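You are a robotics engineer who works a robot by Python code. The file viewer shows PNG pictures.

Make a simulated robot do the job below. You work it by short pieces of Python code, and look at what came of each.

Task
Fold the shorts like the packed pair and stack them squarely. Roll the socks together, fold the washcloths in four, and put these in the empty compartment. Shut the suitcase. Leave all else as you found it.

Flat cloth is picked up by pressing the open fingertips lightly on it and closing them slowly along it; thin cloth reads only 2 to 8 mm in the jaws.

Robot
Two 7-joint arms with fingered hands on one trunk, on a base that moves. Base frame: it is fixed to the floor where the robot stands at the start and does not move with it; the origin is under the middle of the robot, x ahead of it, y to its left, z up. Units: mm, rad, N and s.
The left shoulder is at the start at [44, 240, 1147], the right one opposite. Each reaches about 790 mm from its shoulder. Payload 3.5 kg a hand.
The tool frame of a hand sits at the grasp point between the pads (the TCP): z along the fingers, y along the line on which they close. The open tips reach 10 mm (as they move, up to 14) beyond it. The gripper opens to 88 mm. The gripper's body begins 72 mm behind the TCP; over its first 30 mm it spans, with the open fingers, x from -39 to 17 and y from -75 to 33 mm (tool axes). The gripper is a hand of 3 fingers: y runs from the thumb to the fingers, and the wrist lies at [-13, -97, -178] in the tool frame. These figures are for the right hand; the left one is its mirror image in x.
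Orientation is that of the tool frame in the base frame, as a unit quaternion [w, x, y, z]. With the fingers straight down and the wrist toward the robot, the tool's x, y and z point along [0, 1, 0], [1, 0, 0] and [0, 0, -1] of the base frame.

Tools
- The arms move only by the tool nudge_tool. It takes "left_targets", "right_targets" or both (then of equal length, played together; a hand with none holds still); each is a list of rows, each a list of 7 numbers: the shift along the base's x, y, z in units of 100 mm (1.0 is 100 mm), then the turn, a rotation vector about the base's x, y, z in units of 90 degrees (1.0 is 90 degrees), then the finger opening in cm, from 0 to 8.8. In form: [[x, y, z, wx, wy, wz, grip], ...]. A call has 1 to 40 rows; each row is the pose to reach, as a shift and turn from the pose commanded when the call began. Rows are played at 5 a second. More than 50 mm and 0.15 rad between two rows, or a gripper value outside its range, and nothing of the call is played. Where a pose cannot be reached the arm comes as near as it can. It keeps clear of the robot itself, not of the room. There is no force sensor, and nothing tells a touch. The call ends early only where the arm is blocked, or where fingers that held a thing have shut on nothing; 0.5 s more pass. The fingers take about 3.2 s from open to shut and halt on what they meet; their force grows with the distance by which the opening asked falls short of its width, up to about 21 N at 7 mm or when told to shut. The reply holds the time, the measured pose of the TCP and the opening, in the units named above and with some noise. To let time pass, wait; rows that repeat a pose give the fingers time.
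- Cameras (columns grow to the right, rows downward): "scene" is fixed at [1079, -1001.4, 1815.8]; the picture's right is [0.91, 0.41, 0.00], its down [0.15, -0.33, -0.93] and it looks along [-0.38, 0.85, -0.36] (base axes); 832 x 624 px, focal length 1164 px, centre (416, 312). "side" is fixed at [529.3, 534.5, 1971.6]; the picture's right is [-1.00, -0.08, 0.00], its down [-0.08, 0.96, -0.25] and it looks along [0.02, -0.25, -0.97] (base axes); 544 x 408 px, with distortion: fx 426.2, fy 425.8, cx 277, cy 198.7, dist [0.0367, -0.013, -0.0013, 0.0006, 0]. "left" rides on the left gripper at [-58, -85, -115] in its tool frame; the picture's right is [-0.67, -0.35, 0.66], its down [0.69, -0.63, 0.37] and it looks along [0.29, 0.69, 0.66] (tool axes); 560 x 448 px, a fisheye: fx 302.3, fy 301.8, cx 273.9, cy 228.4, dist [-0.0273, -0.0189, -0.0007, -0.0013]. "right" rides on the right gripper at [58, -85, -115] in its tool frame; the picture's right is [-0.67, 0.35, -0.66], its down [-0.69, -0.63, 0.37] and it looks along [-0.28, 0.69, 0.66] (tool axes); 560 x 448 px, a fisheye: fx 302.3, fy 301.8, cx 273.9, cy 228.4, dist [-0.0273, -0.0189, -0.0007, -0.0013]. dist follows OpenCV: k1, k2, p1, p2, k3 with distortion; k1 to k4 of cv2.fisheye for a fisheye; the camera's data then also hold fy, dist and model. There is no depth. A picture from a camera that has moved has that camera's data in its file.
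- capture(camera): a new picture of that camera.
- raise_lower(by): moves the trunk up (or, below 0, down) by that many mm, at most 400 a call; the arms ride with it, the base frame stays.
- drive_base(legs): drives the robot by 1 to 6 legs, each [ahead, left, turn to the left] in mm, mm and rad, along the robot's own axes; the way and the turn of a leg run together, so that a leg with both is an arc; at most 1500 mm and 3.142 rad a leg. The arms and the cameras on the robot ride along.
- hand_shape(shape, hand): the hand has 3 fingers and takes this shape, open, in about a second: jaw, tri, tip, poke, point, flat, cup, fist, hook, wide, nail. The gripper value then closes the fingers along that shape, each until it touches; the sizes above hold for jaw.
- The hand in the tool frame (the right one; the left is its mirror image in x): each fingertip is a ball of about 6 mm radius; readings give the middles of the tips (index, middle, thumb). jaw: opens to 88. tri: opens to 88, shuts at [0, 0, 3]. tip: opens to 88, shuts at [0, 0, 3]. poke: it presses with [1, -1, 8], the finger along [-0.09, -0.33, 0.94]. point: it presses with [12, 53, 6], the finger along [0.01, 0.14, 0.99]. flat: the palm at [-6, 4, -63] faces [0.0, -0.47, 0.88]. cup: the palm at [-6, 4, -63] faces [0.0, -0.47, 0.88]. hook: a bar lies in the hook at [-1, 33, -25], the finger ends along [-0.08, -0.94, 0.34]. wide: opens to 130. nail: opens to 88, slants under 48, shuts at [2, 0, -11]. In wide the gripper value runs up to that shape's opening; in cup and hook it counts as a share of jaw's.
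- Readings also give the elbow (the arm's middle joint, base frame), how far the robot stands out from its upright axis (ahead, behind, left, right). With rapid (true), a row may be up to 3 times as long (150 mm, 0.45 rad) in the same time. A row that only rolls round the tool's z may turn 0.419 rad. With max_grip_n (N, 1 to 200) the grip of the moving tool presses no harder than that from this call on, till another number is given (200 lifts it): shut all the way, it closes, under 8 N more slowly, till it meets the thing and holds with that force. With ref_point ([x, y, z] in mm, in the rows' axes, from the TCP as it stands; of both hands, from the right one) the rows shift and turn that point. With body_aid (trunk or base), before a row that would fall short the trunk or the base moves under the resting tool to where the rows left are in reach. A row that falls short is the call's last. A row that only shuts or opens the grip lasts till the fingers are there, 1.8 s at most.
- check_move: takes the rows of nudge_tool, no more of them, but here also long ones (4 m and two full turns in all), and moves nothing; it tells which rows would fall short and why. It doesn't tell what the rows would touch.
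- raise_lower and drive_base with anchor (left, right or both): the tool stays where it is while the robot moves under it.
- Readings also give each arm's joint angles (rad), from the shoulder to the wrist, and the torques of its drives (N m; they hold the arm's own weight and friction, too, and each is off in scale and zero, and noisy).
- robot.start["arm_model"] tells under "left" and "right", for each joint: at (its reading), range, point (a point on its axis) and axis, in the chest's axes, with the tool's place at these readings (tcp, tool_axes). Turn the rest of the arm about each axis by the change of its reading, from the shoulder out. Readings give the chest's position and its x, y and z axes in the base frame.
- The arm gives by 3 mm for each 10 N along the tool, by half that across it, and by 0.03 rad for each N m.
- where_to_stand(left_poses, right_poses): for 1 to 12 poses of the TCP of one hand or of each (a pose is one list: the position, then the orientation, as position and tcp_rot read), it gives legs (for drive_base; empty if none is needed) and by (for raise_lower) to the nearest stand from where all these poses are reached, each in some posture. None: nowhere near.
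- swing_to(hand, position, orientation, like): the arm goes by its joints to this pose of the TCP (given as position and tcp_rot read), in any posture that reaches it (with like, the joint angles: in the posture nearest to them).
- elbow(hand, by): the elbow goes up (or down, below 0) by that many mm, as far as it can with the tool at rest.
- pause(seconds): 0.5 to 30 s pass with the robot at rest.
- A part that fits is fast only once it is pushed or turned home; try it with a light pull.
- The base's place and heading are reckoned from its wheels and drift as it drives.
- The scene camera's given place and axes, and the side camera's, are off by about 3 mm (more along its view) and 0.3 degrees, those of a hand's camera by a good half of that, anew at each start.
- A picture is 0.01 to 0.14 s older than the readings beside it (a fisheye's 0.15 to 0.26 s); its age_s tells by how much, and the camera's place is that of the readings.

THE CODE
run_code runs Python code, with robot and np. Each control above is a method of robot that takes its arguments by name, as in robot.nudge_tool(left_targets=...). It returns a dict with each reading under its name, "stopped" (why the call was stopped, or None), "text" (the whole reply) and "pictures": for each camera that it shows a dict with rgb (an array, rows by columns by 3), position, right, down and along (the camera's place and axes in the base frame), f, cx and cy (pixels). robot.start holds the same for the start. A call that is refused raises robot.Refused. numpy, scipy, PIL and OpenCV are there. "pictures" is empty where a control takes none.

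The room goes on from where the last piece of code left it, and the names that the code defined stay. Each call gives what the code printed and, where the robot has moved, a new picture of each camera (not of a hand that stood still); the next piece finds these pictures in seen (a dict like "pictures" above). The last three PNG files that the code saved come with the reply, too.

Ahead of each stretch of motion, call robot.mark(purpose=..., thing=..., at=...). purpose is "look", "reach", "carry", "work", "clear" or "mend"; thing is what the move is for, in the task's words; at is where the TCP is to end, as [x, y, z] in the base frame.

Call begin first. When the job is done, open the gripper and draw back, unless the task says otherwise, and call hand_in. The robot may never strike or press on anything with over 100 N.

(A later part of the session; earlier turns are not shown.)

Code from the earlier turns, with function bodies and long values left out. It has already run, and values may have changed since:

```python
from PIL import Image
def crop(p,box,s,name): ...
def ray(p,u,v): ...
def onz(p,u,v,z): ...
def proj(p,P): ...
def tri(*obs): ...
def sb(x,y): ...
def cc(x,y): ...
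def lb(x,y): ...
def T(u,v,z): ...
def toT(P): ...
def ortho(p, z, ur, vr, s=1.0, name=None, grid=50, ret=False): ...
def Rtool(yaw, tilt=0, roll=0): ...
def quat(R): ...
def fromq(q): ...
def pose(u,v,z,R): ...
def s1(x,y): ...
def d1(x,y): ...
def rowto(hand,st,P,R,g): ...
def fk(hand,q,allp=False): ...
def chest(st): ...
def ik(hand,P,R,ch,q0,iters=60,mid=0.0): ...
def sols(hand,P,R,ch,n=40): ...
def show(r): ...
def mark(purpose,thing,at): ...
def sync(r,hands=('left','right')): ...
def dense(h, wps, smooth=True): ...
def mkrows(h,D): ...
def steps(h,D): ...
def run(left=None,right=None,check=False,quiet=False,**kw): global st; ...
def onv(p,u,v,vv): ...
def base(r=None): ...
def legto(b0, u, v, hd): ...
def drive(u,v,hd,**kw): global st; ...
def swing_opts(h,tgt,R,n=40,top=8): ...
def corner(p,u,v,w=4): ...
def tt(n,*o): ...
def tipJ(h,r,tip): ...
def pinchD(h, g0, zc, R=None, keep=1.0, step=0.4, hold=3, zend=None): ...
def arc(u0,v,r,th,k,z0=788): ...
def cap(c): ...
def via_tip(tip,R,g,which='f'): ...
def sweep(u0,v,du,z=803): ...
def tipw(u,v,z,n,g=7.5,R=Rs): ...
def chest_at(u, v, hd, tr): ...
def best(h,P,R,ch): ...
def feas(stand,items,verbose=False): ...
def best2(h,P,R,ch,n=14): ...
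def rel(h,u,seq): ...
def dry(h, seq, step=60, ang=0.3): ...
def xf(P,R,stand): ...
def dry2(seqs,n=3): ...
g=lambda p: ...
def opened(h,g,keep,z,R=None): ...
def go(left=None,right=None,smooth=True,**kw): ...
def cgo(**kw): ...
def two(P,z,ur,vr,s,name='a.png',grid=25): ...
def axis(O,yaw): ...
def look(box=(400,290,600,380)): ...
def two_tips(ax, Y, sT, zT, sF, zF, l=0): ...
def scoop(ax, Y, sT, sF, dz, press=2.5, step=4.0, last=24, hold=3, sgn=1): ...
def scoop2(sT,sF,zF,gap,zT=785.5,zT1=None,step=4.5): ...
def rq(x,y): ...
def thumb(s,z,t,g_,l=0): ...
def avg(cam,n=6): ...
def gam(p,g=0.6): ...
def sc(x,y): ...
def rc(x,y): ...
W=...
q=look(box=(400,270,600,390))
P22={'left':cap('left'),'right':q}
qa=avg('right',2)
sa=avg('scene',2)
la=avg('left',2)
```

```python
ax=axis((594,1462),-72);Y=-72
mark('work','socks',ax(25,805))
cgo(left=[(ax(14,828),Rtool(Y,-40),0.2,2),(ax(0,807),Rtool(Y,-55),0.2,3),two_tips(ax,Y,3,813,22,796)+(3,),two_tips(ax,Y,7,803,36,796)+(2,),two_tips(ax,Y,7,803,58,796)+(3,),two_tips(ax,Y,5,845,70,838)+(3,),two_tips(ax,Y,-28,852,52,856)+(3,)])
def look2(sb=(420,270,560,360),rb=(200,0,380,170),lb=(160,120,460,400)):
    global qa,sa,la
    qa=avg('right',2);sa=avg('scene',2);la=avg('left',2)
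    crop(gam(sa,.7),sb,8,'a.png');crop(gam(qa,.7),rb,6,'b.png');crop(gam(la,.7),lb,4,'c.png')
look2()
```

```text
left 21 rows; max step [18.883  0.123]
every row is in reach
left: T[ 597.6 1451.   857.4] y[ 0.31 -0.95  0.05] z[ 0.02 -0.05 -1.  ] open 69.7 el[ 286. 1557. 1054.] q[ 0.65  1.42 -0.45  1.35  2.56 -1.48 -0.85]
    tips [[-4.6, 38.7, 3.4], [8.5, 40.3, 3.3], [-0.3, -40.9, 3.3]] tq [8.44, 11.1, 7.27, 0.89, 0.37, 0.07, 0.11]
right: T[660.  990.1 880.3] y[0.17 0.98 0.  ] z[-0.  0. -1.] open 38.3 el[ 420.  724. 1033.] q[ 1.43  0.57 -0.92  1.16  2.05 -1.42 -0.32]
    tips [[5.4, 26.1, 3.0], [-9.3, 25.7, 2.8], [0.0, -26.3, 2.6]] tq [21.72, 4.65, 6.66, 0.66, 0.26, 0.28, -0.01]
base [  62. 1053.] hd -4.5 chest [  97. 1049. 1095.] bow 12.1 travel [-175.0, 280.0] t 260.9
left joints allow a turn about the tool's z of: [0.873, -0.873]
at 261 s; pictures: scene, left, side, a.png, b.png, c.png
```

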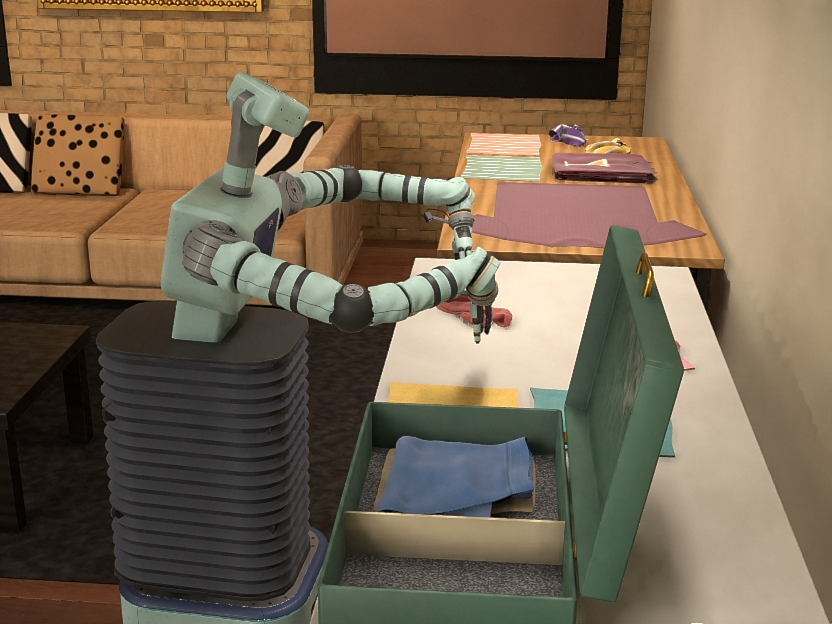

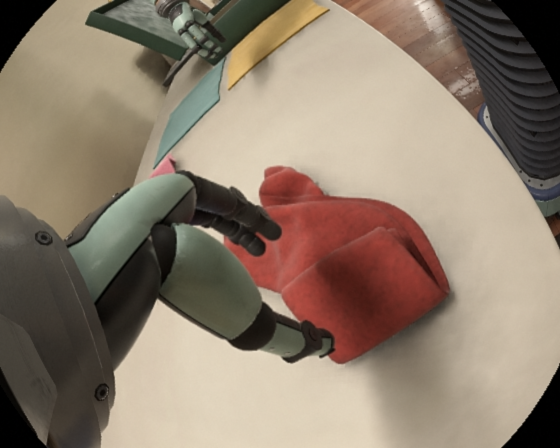

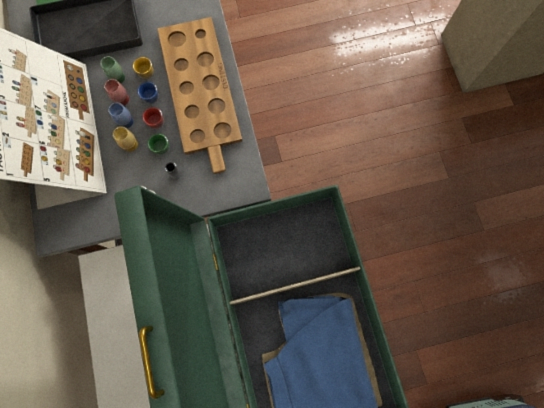

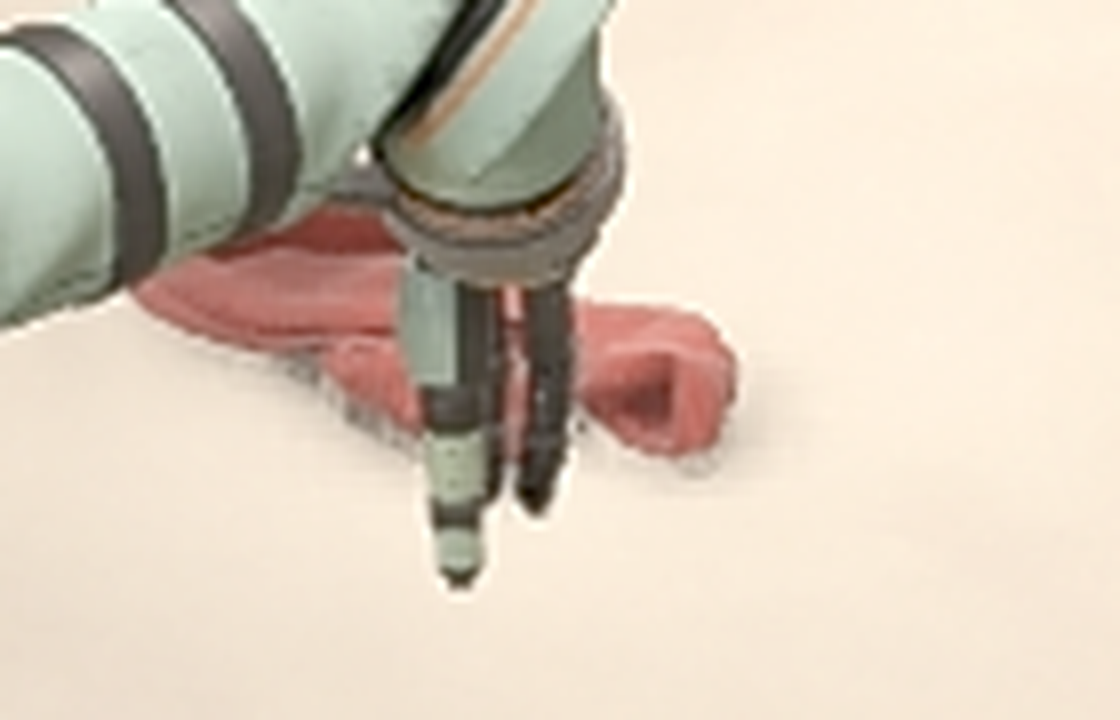

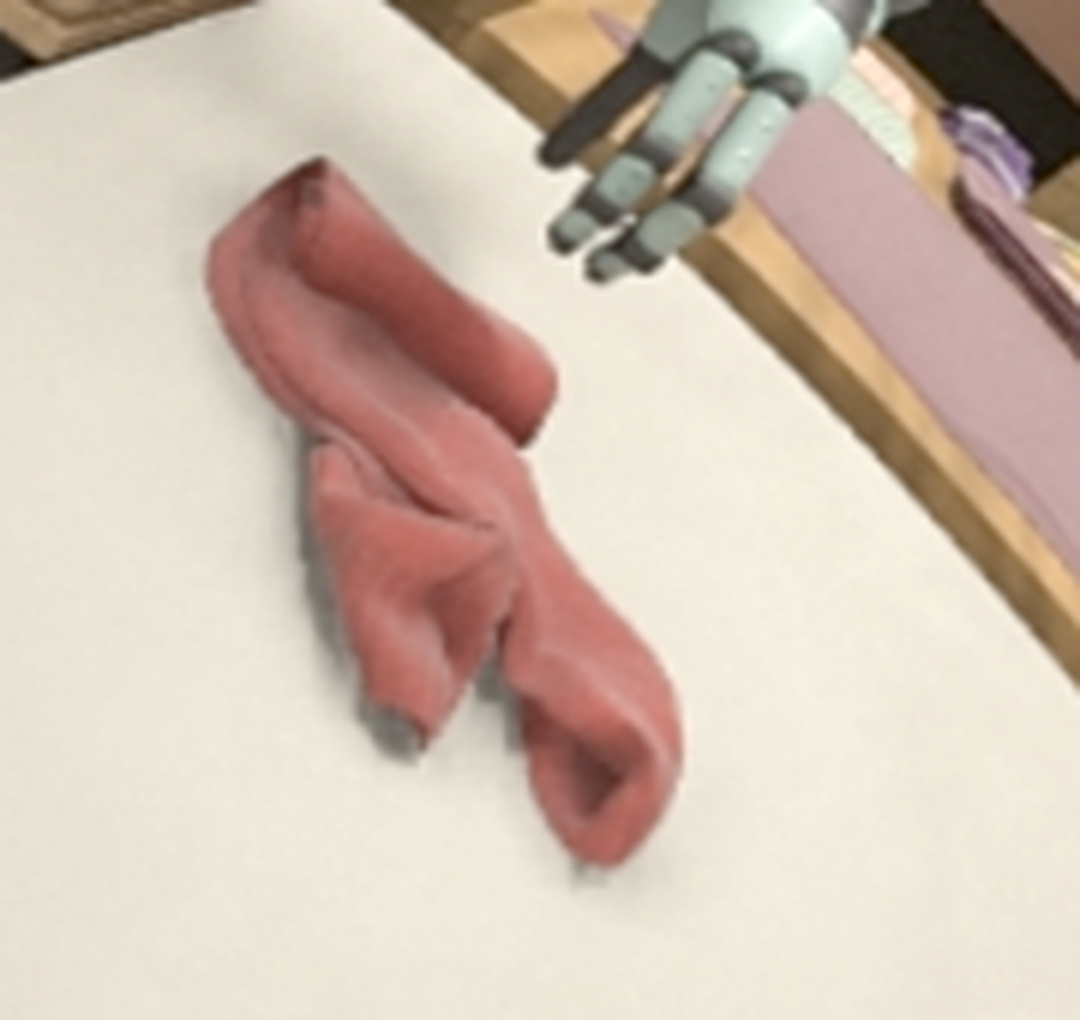

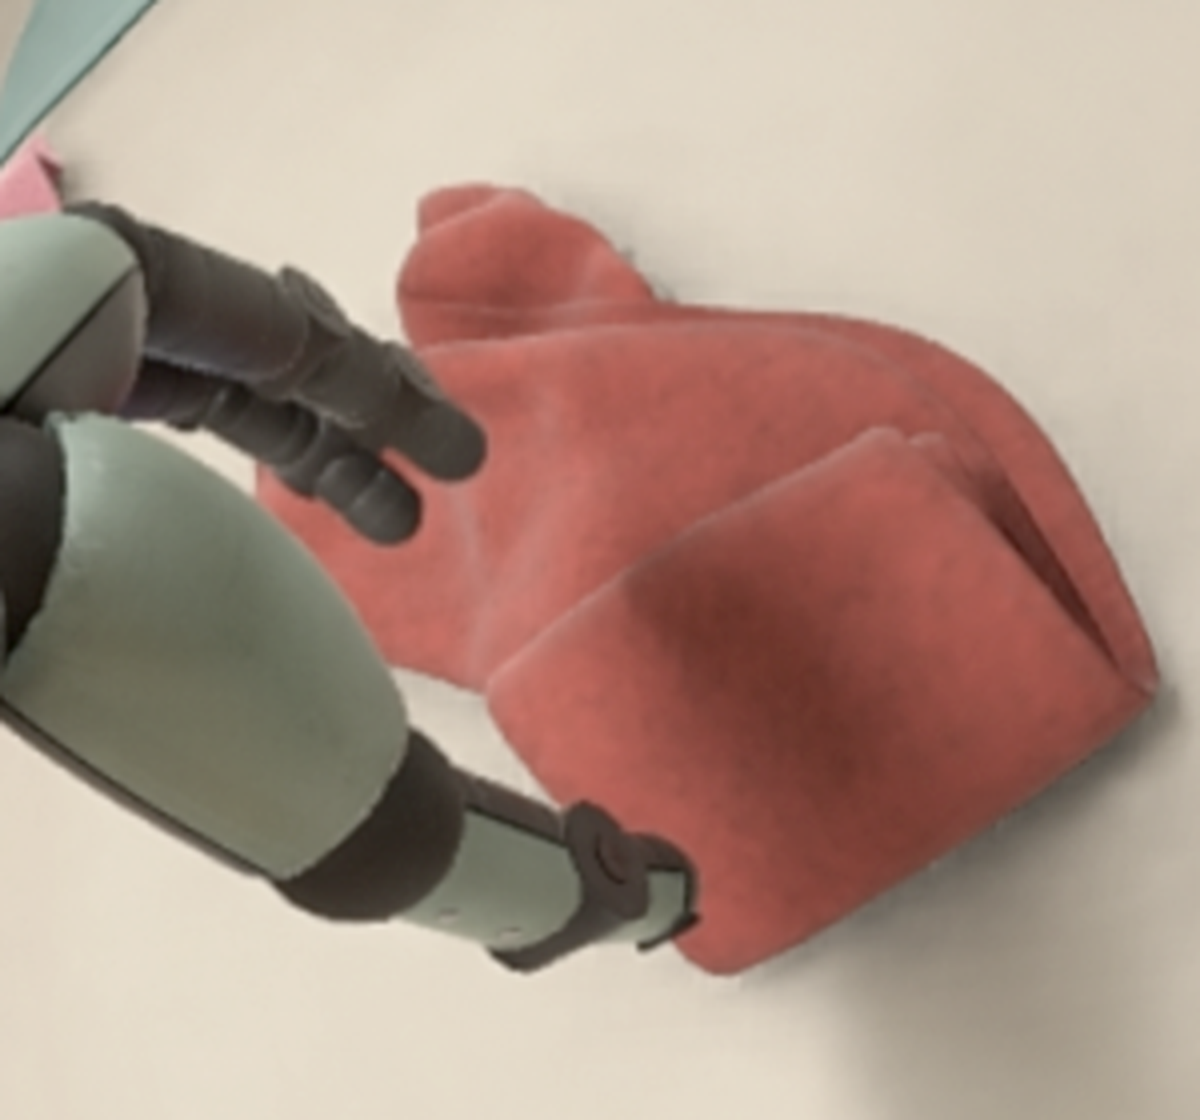

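```python
def L(x,y,b=(160,120),k=4): return (la,b[0]+x/k-.5,b[1]+y/k-.5)
def Rr(x,y,b=(200,0),k=6): return (qa,b[0]+x/k-.5,b[1]+y/k-.5)
tt('nose right',L(885,432),Rr(322,190))
tt('nose left',L(490,690),Rr(556,378))
tt('heel apex',L(1000,385),Rr(215,300))
for z in (785,790): print(z,'rear',toT(onz(*L(1157,690),z)).round(),toT(onz(*L(728,972),z)).round())
a=ortho(gam(la,.7),790,(520,780),(1260,1520),2.3,None,grid=25);b=ortho(gam(la,.7),805,(520,780),(1260,1520),2.3,None,grid=25)
Image.fromarray(np.hstack([a,b])).save('a.png')
```

```text
nose right [ 549.1 1420.2  816.7] [3.0, 3.0] [(380.8, 227.5), (253.2, 31.2)]
nose left [ 634.3 1429.5  816.2] [0.6, 0.6] [(282.0, 292.0), (292.2, 62.5)]
heel apex [ 542.7 1397.8  776.6] [4.6, 4.6] [(409.5, 215.8), (235.3, 49.5)]
785 rear [ 531. 1466.  785.] [ 614. 1484.  785.]
790 rear [ 531. 1467.  790.] [ 611. 1485.  790.]
at 261 s; pictures: a.png
```

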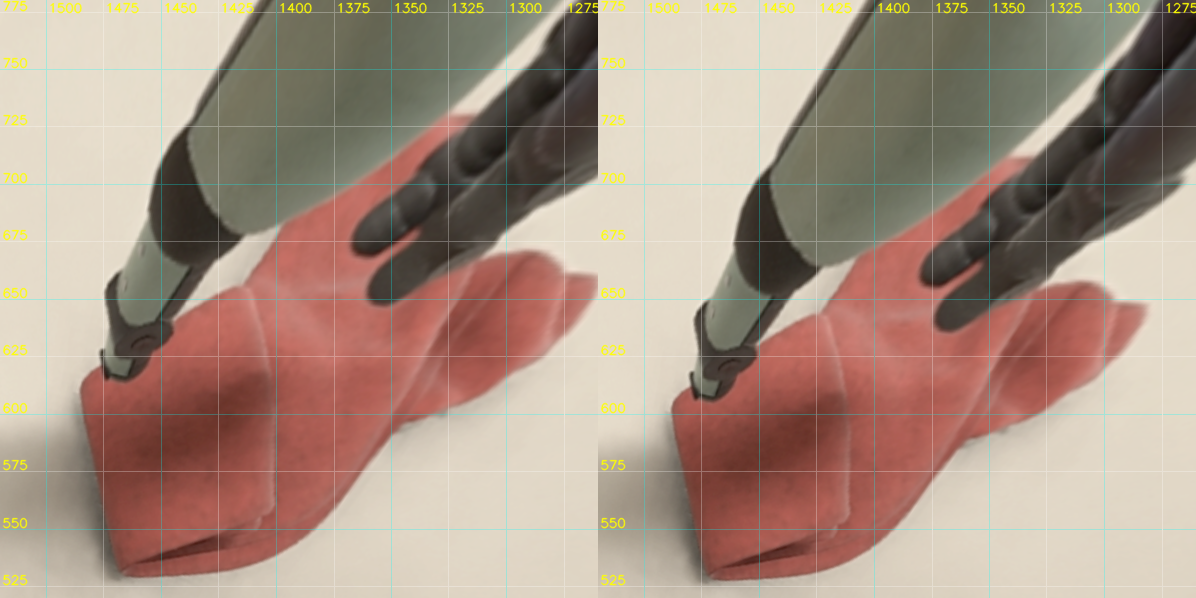

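```python
ax=axis((573,1476),-72);Y=-72
mark('work','socks',ax(34,797))
ok=cgo(left=[two_tips(ax,Y,-17,812,68,832)+(3,),two_tips(ax,Y,-16,785.5,67,809)+(3,)])
if ok:
    D=[two_tips(ax,Y,-16+41*f,785.5+4*f**3,67-21*f,809-5*f) for f in np.linspace(0,1,13)[1:]]
    D+=[(D[-1][0],D[-1][1],0.8)]
    run(D)
look2()
```

```text
left 6 rows; max step [15.694  0.06 ]
every row is in reach
left: T[ 580.2 1452.9  801. ] y[ 0.3  -0.91  0.27] z[ 0.09 -0.26 -0.96] open 74.9 el[ 263. 1550.  990.] q[ 0.42  1.24 -0.22  1.24  2.63 -1.53 -1.05]
    tips [[-4.5, 39.9, 4.6], [8.6, 41.9, 3.4], [-0.6, -39.4, 3.8]] tq [7.44, 11.08, 5.66, 2.06, 0.26, 0.14, 0.17]
right: T[659.8 989.9 880.5] y[0.17 0.98 0.  ] z[ 0.  0. -1.] open 38.3 el[ 420.  724. 1032.] q[ 1.43  0.57 -0.92  1.16  2.05 -1.42 -0.32]
    tips [[5.4, 26.1, 3.0], [-9.3, 25.7, 2.8], [0.0, -26.3, 2.6]] tq [21.53, 4.01, 6.65, 0.56, 0.27, 0.3, -0.03]
base [  62. 1052.] hd -4.5 chest [  97. 1049. 1094.] bow 12.1 travel [-175.0, 280.0] t 262.6
left joints allow a turn about the tool's z of: [1.047, -1.047]
left: T[ 583.5 1444.2  799.6] y[ 0.25 -0.78  0.57] z[ 0.18 -0.54 -0.82] open 13.9 el[ 271. 1509.  921.] q[ 0.43  0.93  0.16  1.02  2.7  -1.9  -0.99]
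    tips [[-4.9, 11.8, 3.1], [8.8, 12.0, 1.7], [-0.8, -7.3, -0.2]] tq [8.17, 11.12, 4.38, 4.1, 0.46, 0.2, 0.13]
right: T[659.9 990.  880.4] y[0.17 0.98 0.  ] z[ 0.  0. -1.] open 38.3 el[ 420.  724. 1033.] q[ 1.43  0.57 -0.92  1.16  2.05 -1.42 -0.32]
    tips [[5.4, 26.1, 3.0], [-9.3, 25.7, 2.8], [0.0, -26.3, 2.6]] tq [21.91, 3.99, 6.78, 0.5, 0.28, 0.29, -0.02]
base [  62. 1052.] hd -4.5 chest [  97. 1049. 1095.] bow 12.1 travel [-175.0, 280.0] t 266.1
left joints allow a turn about the tool's z of: [0.524, -1.396]
at 266 s; pictures: scene, left, side, a.png, b.png, c.png
```

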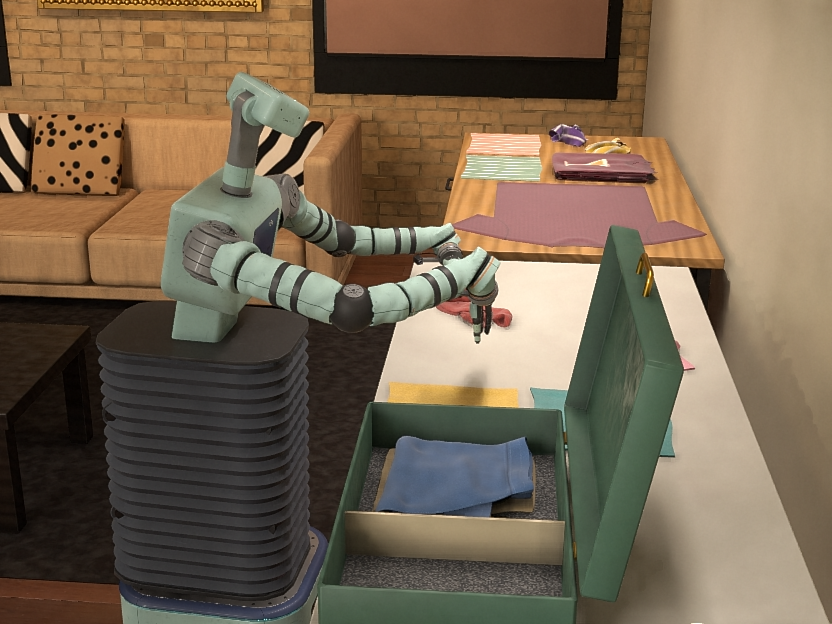

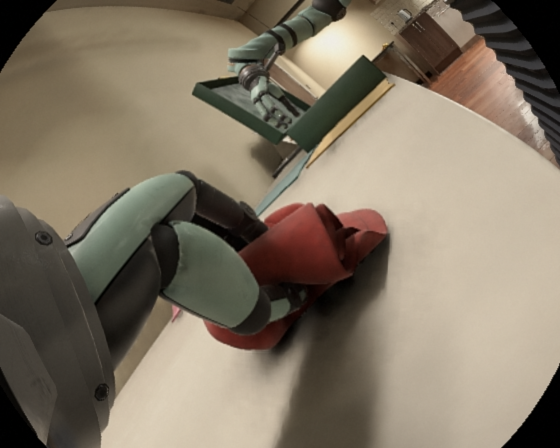

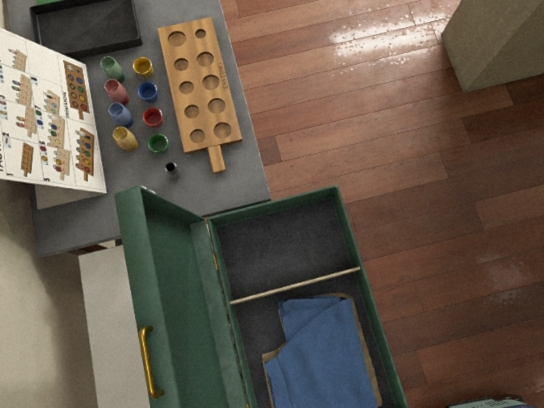

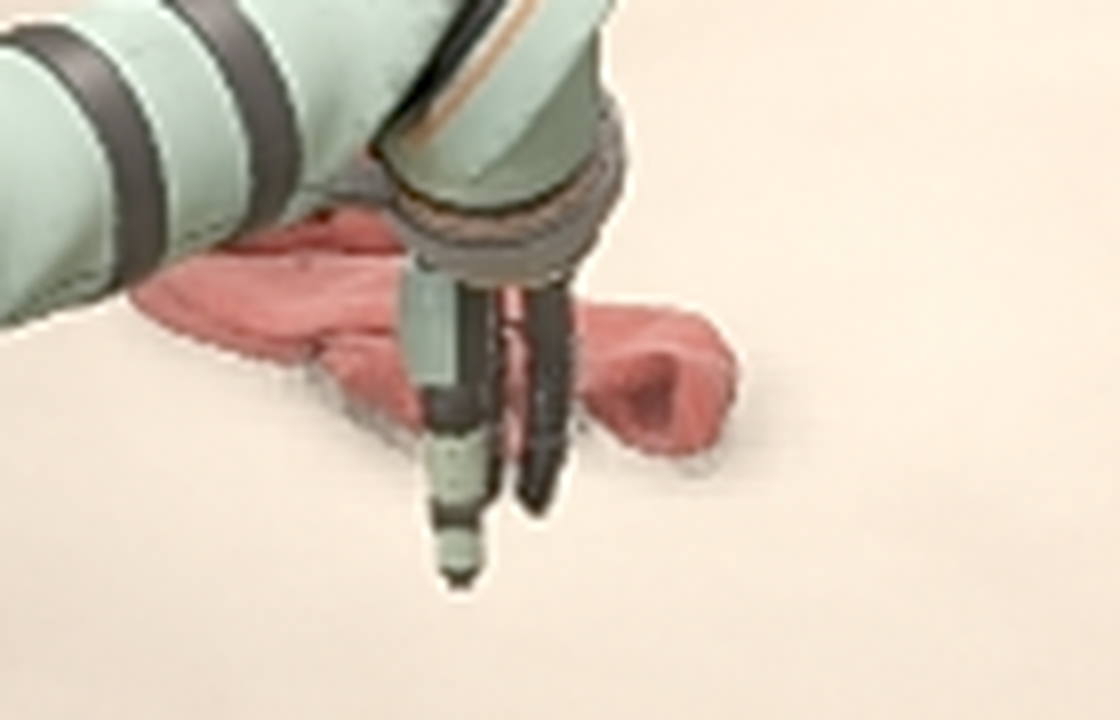

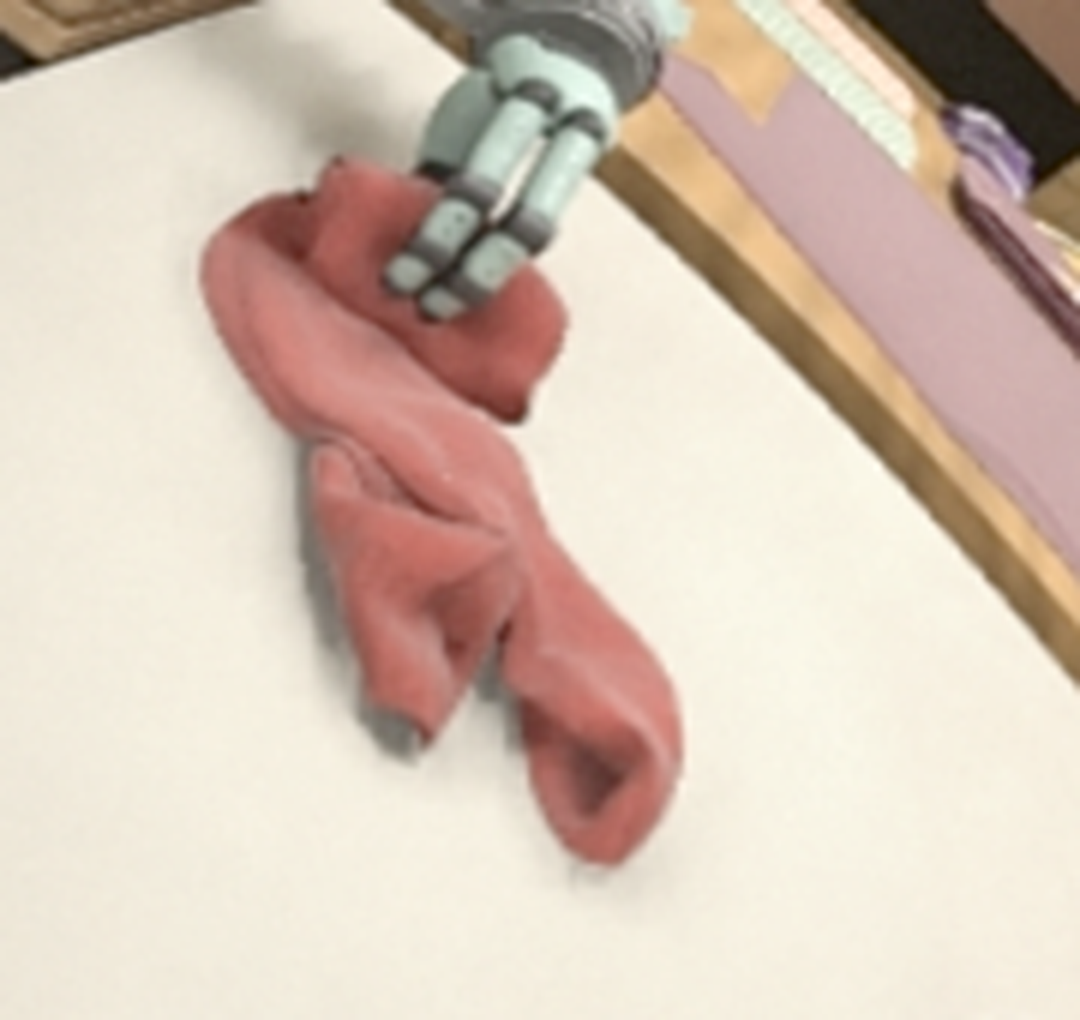

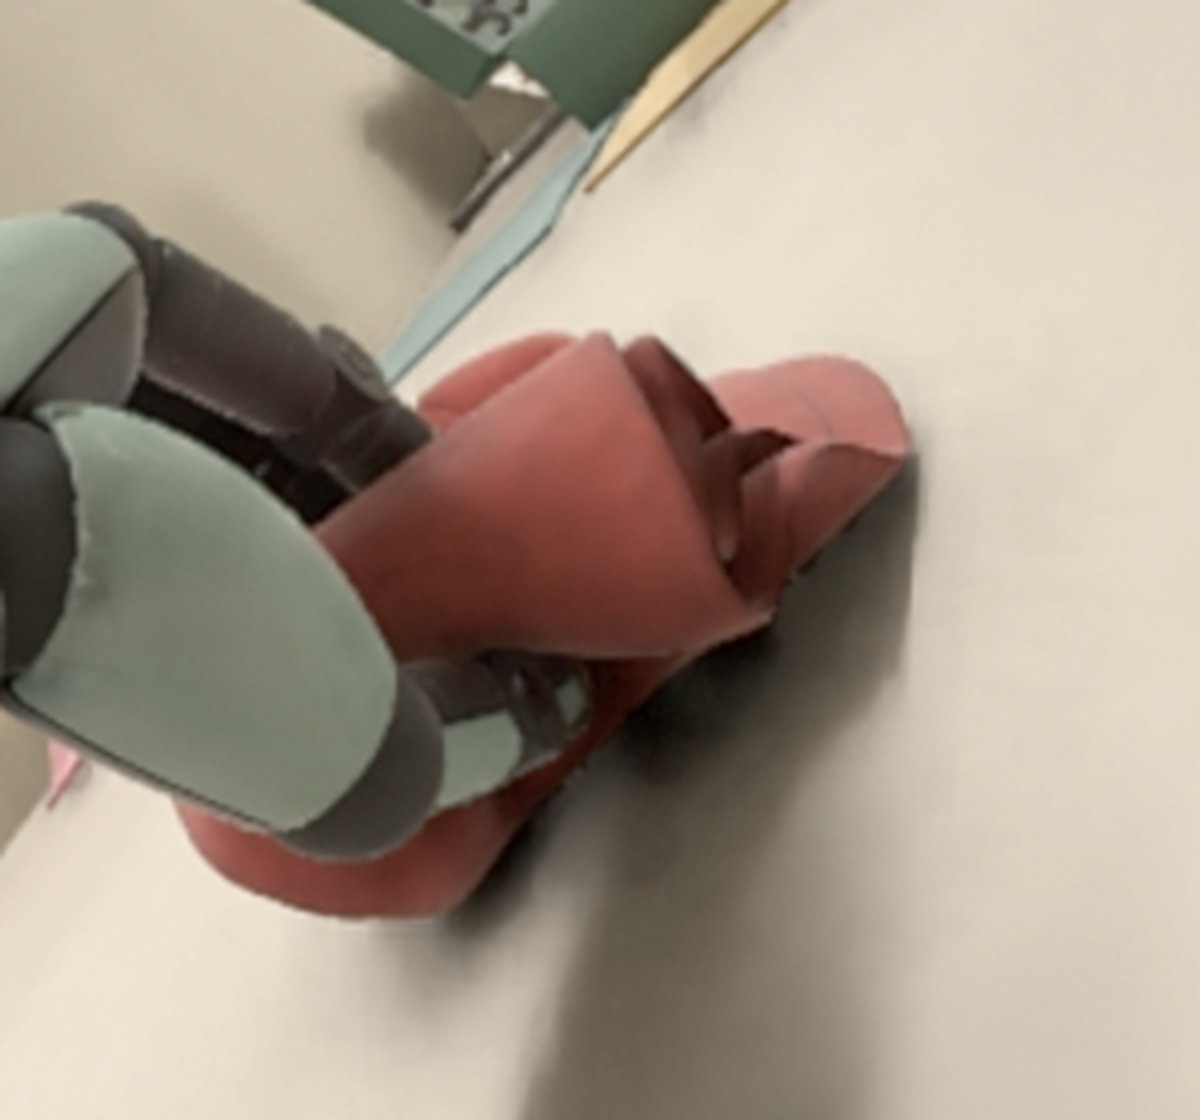

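```python
mark('work','socks',(760,1190,1040))
cgo(left=[((590,1436,835),Rtool(-70,22),0.6,3),((640,1370,950),Rtool(-64,5),0.6,5),((720,1260,1035),Rtool(-58,0),0.6,6),((750,1200,1040),Rtool(-58,0),0.6,4)])
qa=cap('right');sa=cap('scene');la=cap('left')
crop(gam(sa,.7),(460,190,600,370),6,'a.png');crop(gam(qa,.7),(260,0,560,260),4,'b.png');crop(gam(la,.7),(200,160,500,448),4,'c.png')
```

```text
left 18 rows; max step [32.259  0.074]
every row is in reach
left: T[ 749.9 1200.4 1039.9] y[ 0.53 -0.85  0.  ] z[ 0. -0. -1.] open 6.8 el[ 458. 1379. 1101.] q[ 1.54  0.82 -0.58  1.    2.03 -1.78  0.06]
    tips [[-5.4, 10.4, 4.2], [9.3, 9.6, 3.8], [0.9, -11.3, 2.5]] tq [17.22, 4.84, 5.5, 2.34, 0.13, 0.17, 0.09]
right: T[660.  989.6 880.3] y[0.17 0.98 0.  ] z[-0.  0. -1.] open 38.3 el[ 420.  724. 1033.] q[ 1.43  0.57 -0.92  1.17  2.05 -1.42 -0.31]
    tips [[5.4, 26.1, 3.0], [-9.3, 25.7, 2.8], [0.0, -26.3, 2.6]] tq [21.86, 4.52, 6.63, 0.65, 0.25, 0.31, -0.01]
base [  62. 1052.] hd -4.5 chest [  98. 1048. 1094.] bow 12.1 travel [-175.0, 280.0] t 271.1
left joints allow a turn about the tool's z of: [0.349, -2.443]
at 273 s; pictures: scene, left, side, a.png, b.png, c.png
```

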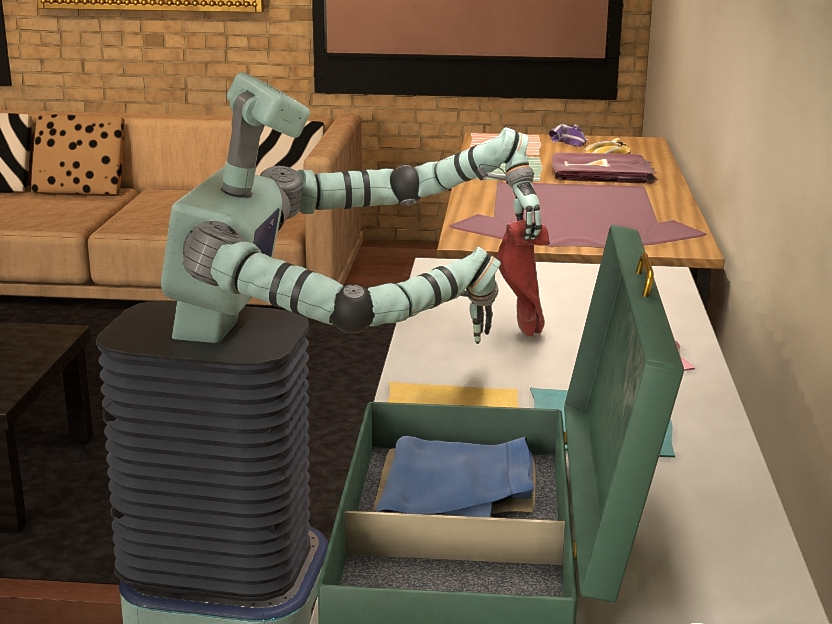

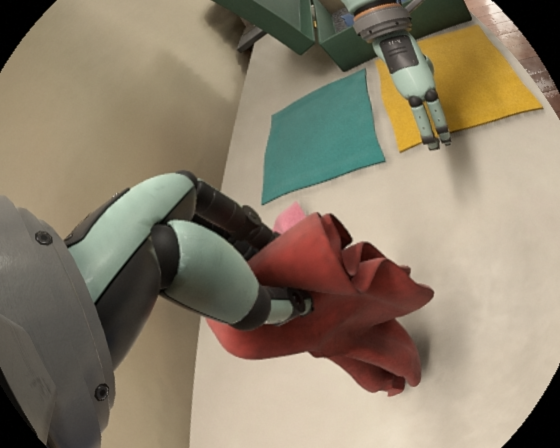

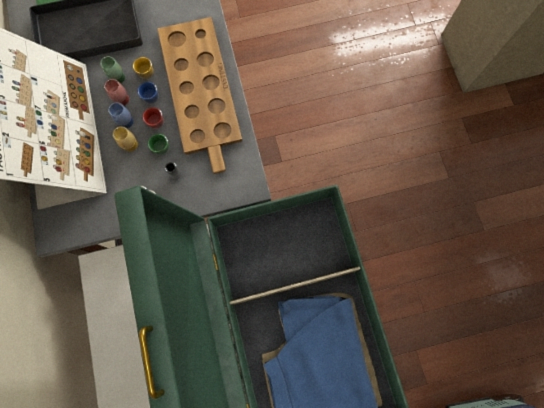

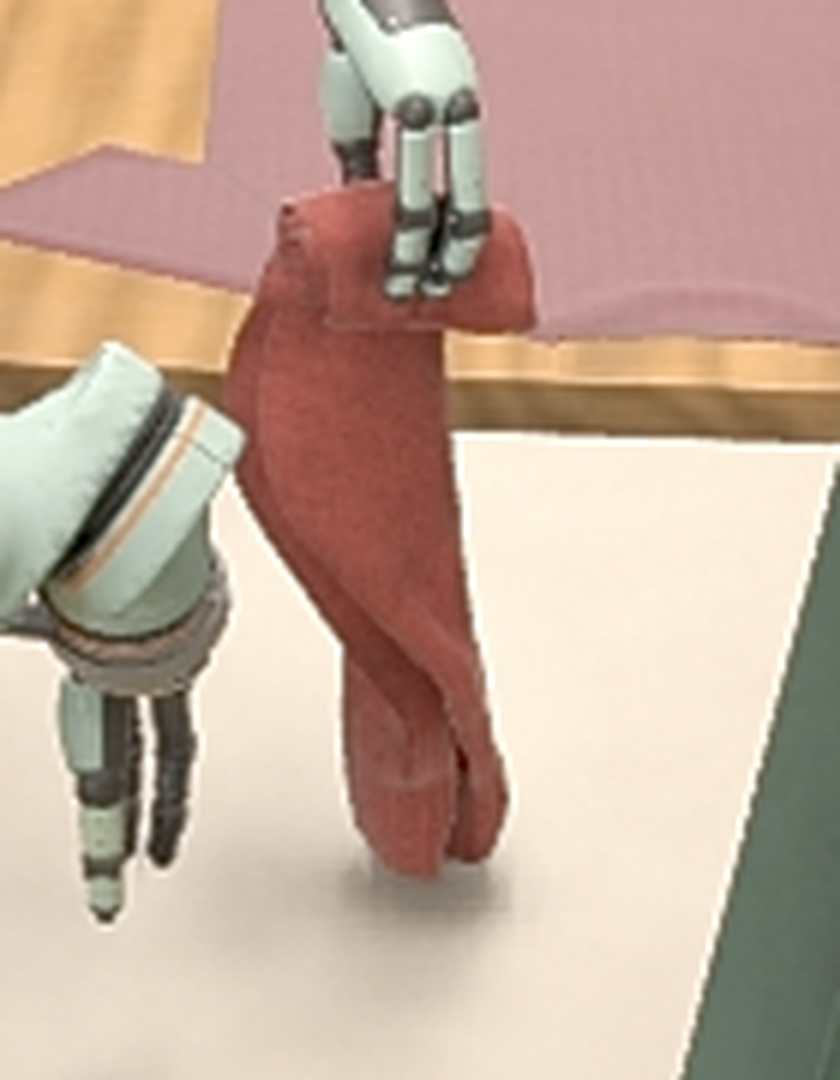

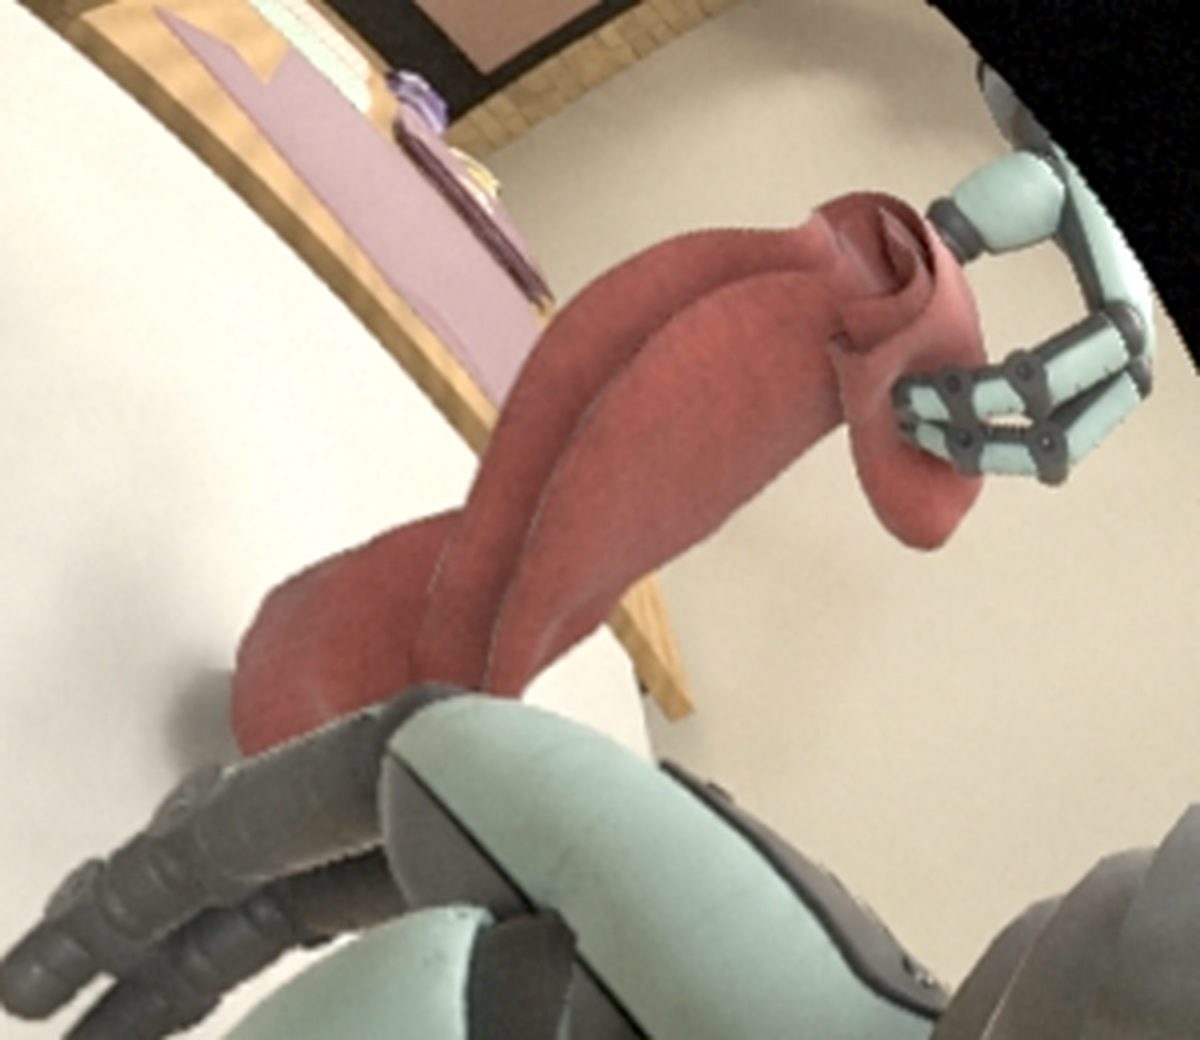

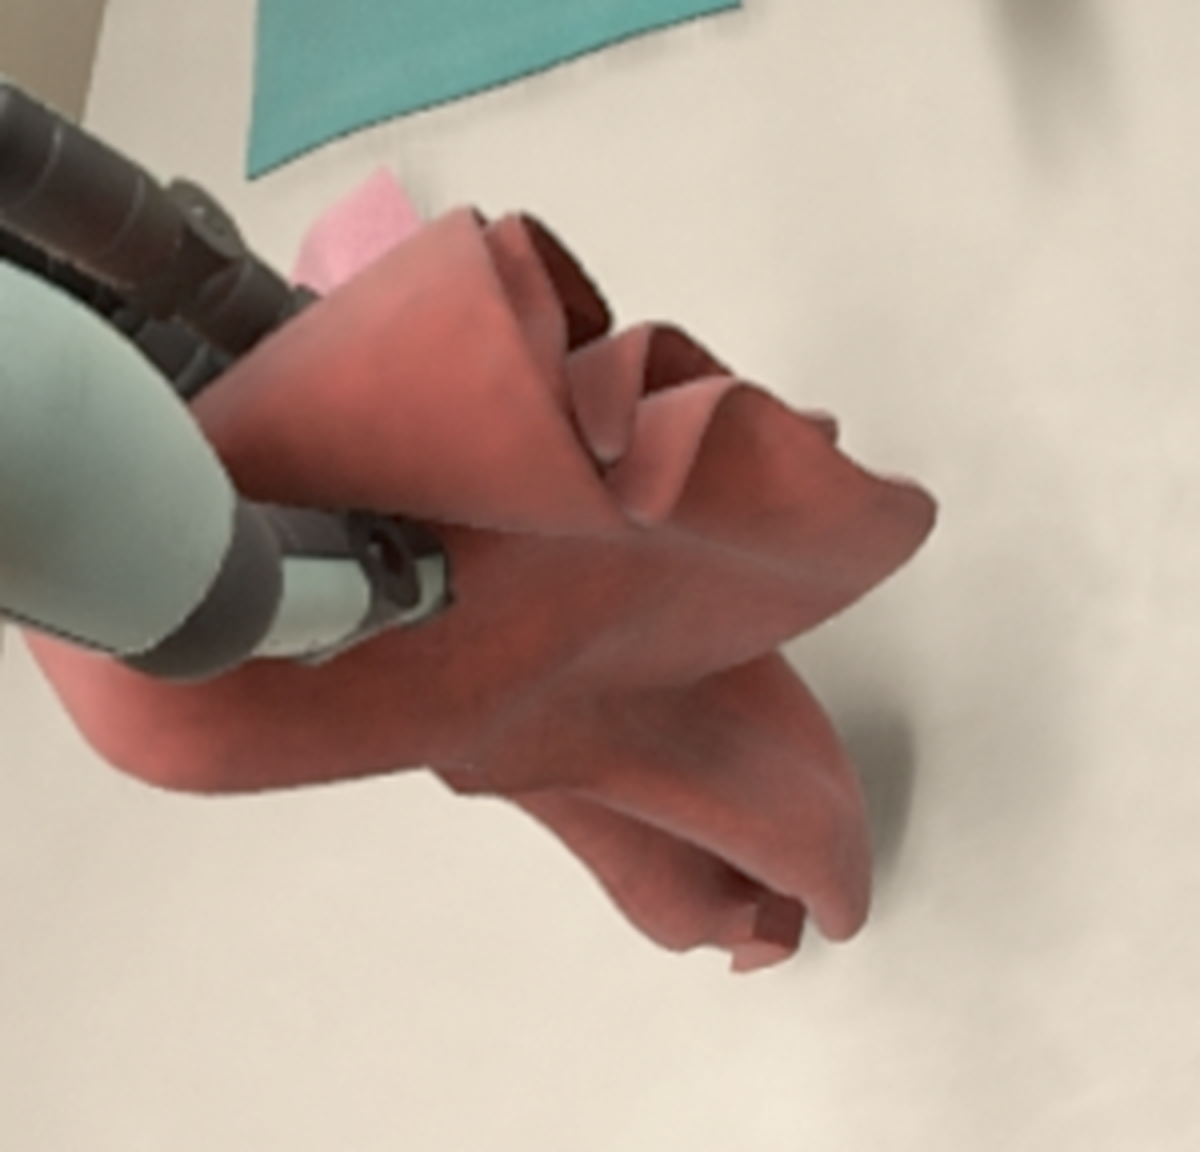

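```python
ax=axis((566,1322),-42);Y=-42
mark('work','socks',ax(0,812))
WL=[((700,1214,1024),Rtool(-56,0,-6),0.6,3),((640,1240,985),Rtool(-52,-8,-14),0.6,3),((592,1286,905),Rtool(-46,-24,-12),0.6,4),((574,1312,842),Rtool(-43,-42,-4),0.6,3),(ax(0,812),Rtool(Y,-54),0.6,3)]
WR=[((620,985,885),Rtool(74),4.0,3),((570,990,890),Rtool(66),4.0,3),((530,1020,890),Rtool(56),4.0,4),((520,1065,890),Rtool(48),4.0,3),((520,1090,890),Rtool(44),4.0,3)]
cgo(left=WL,right=WR)
look2(sb=(410,280,560,380),rb=(140,20,380,220))
```

```text
left 16 rows; max step [27.01   0.112]
right 16 rows; max step [18.177  0.047]
every row is in reach
left: T[ 565.1 1323.1  812. ] y[ 0.44 -0.39 -0.81] z[-0.6   0.54 -0.59] open 4.9 el[ 413. 1452. 1038.] q[ 1.24  1.02 -1.09  1.48  2.16 -2.17  0.81]
    tips [[-4.2, 9.3, 4.0], [9.3, 9.6, 3.8], [1.3, -14.0, 4.1]] tq [13.18, 5.82, 7.11, 0.44, 0.02, -0.08, 0.05]
right: T[ 519.4 1089.9  890.2] y[ 0.72  0.7  -0.  ] z[-0. -0. -1.] open 38.3 el[ 423.  728. 1044.] q[ 1.49  0.58 -1.16  1.94  1.36 -1.46  1.26]
    tips [[5.4, 26.1, 3.0], [-9.3, 25.7, 2.8], [0.0, -26.3, 2.6]] tq [17.05, 3.37, 7.69, -0.1, -0.16, 0.21, -0.05]
base [  62. 1052.] hd -4.5 chest [  98. 1048. 1094.] bow 12.1 travel [-175.0, 280.0] t 277.3
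left joints allow a turn about the tool's z of: [0.873, -2.094]
right joints allow a turn about the tool's z of: [1.396, -2.269]
at 280 s; pictures: scene, right, left, side, a.png, b.png, c.png
```

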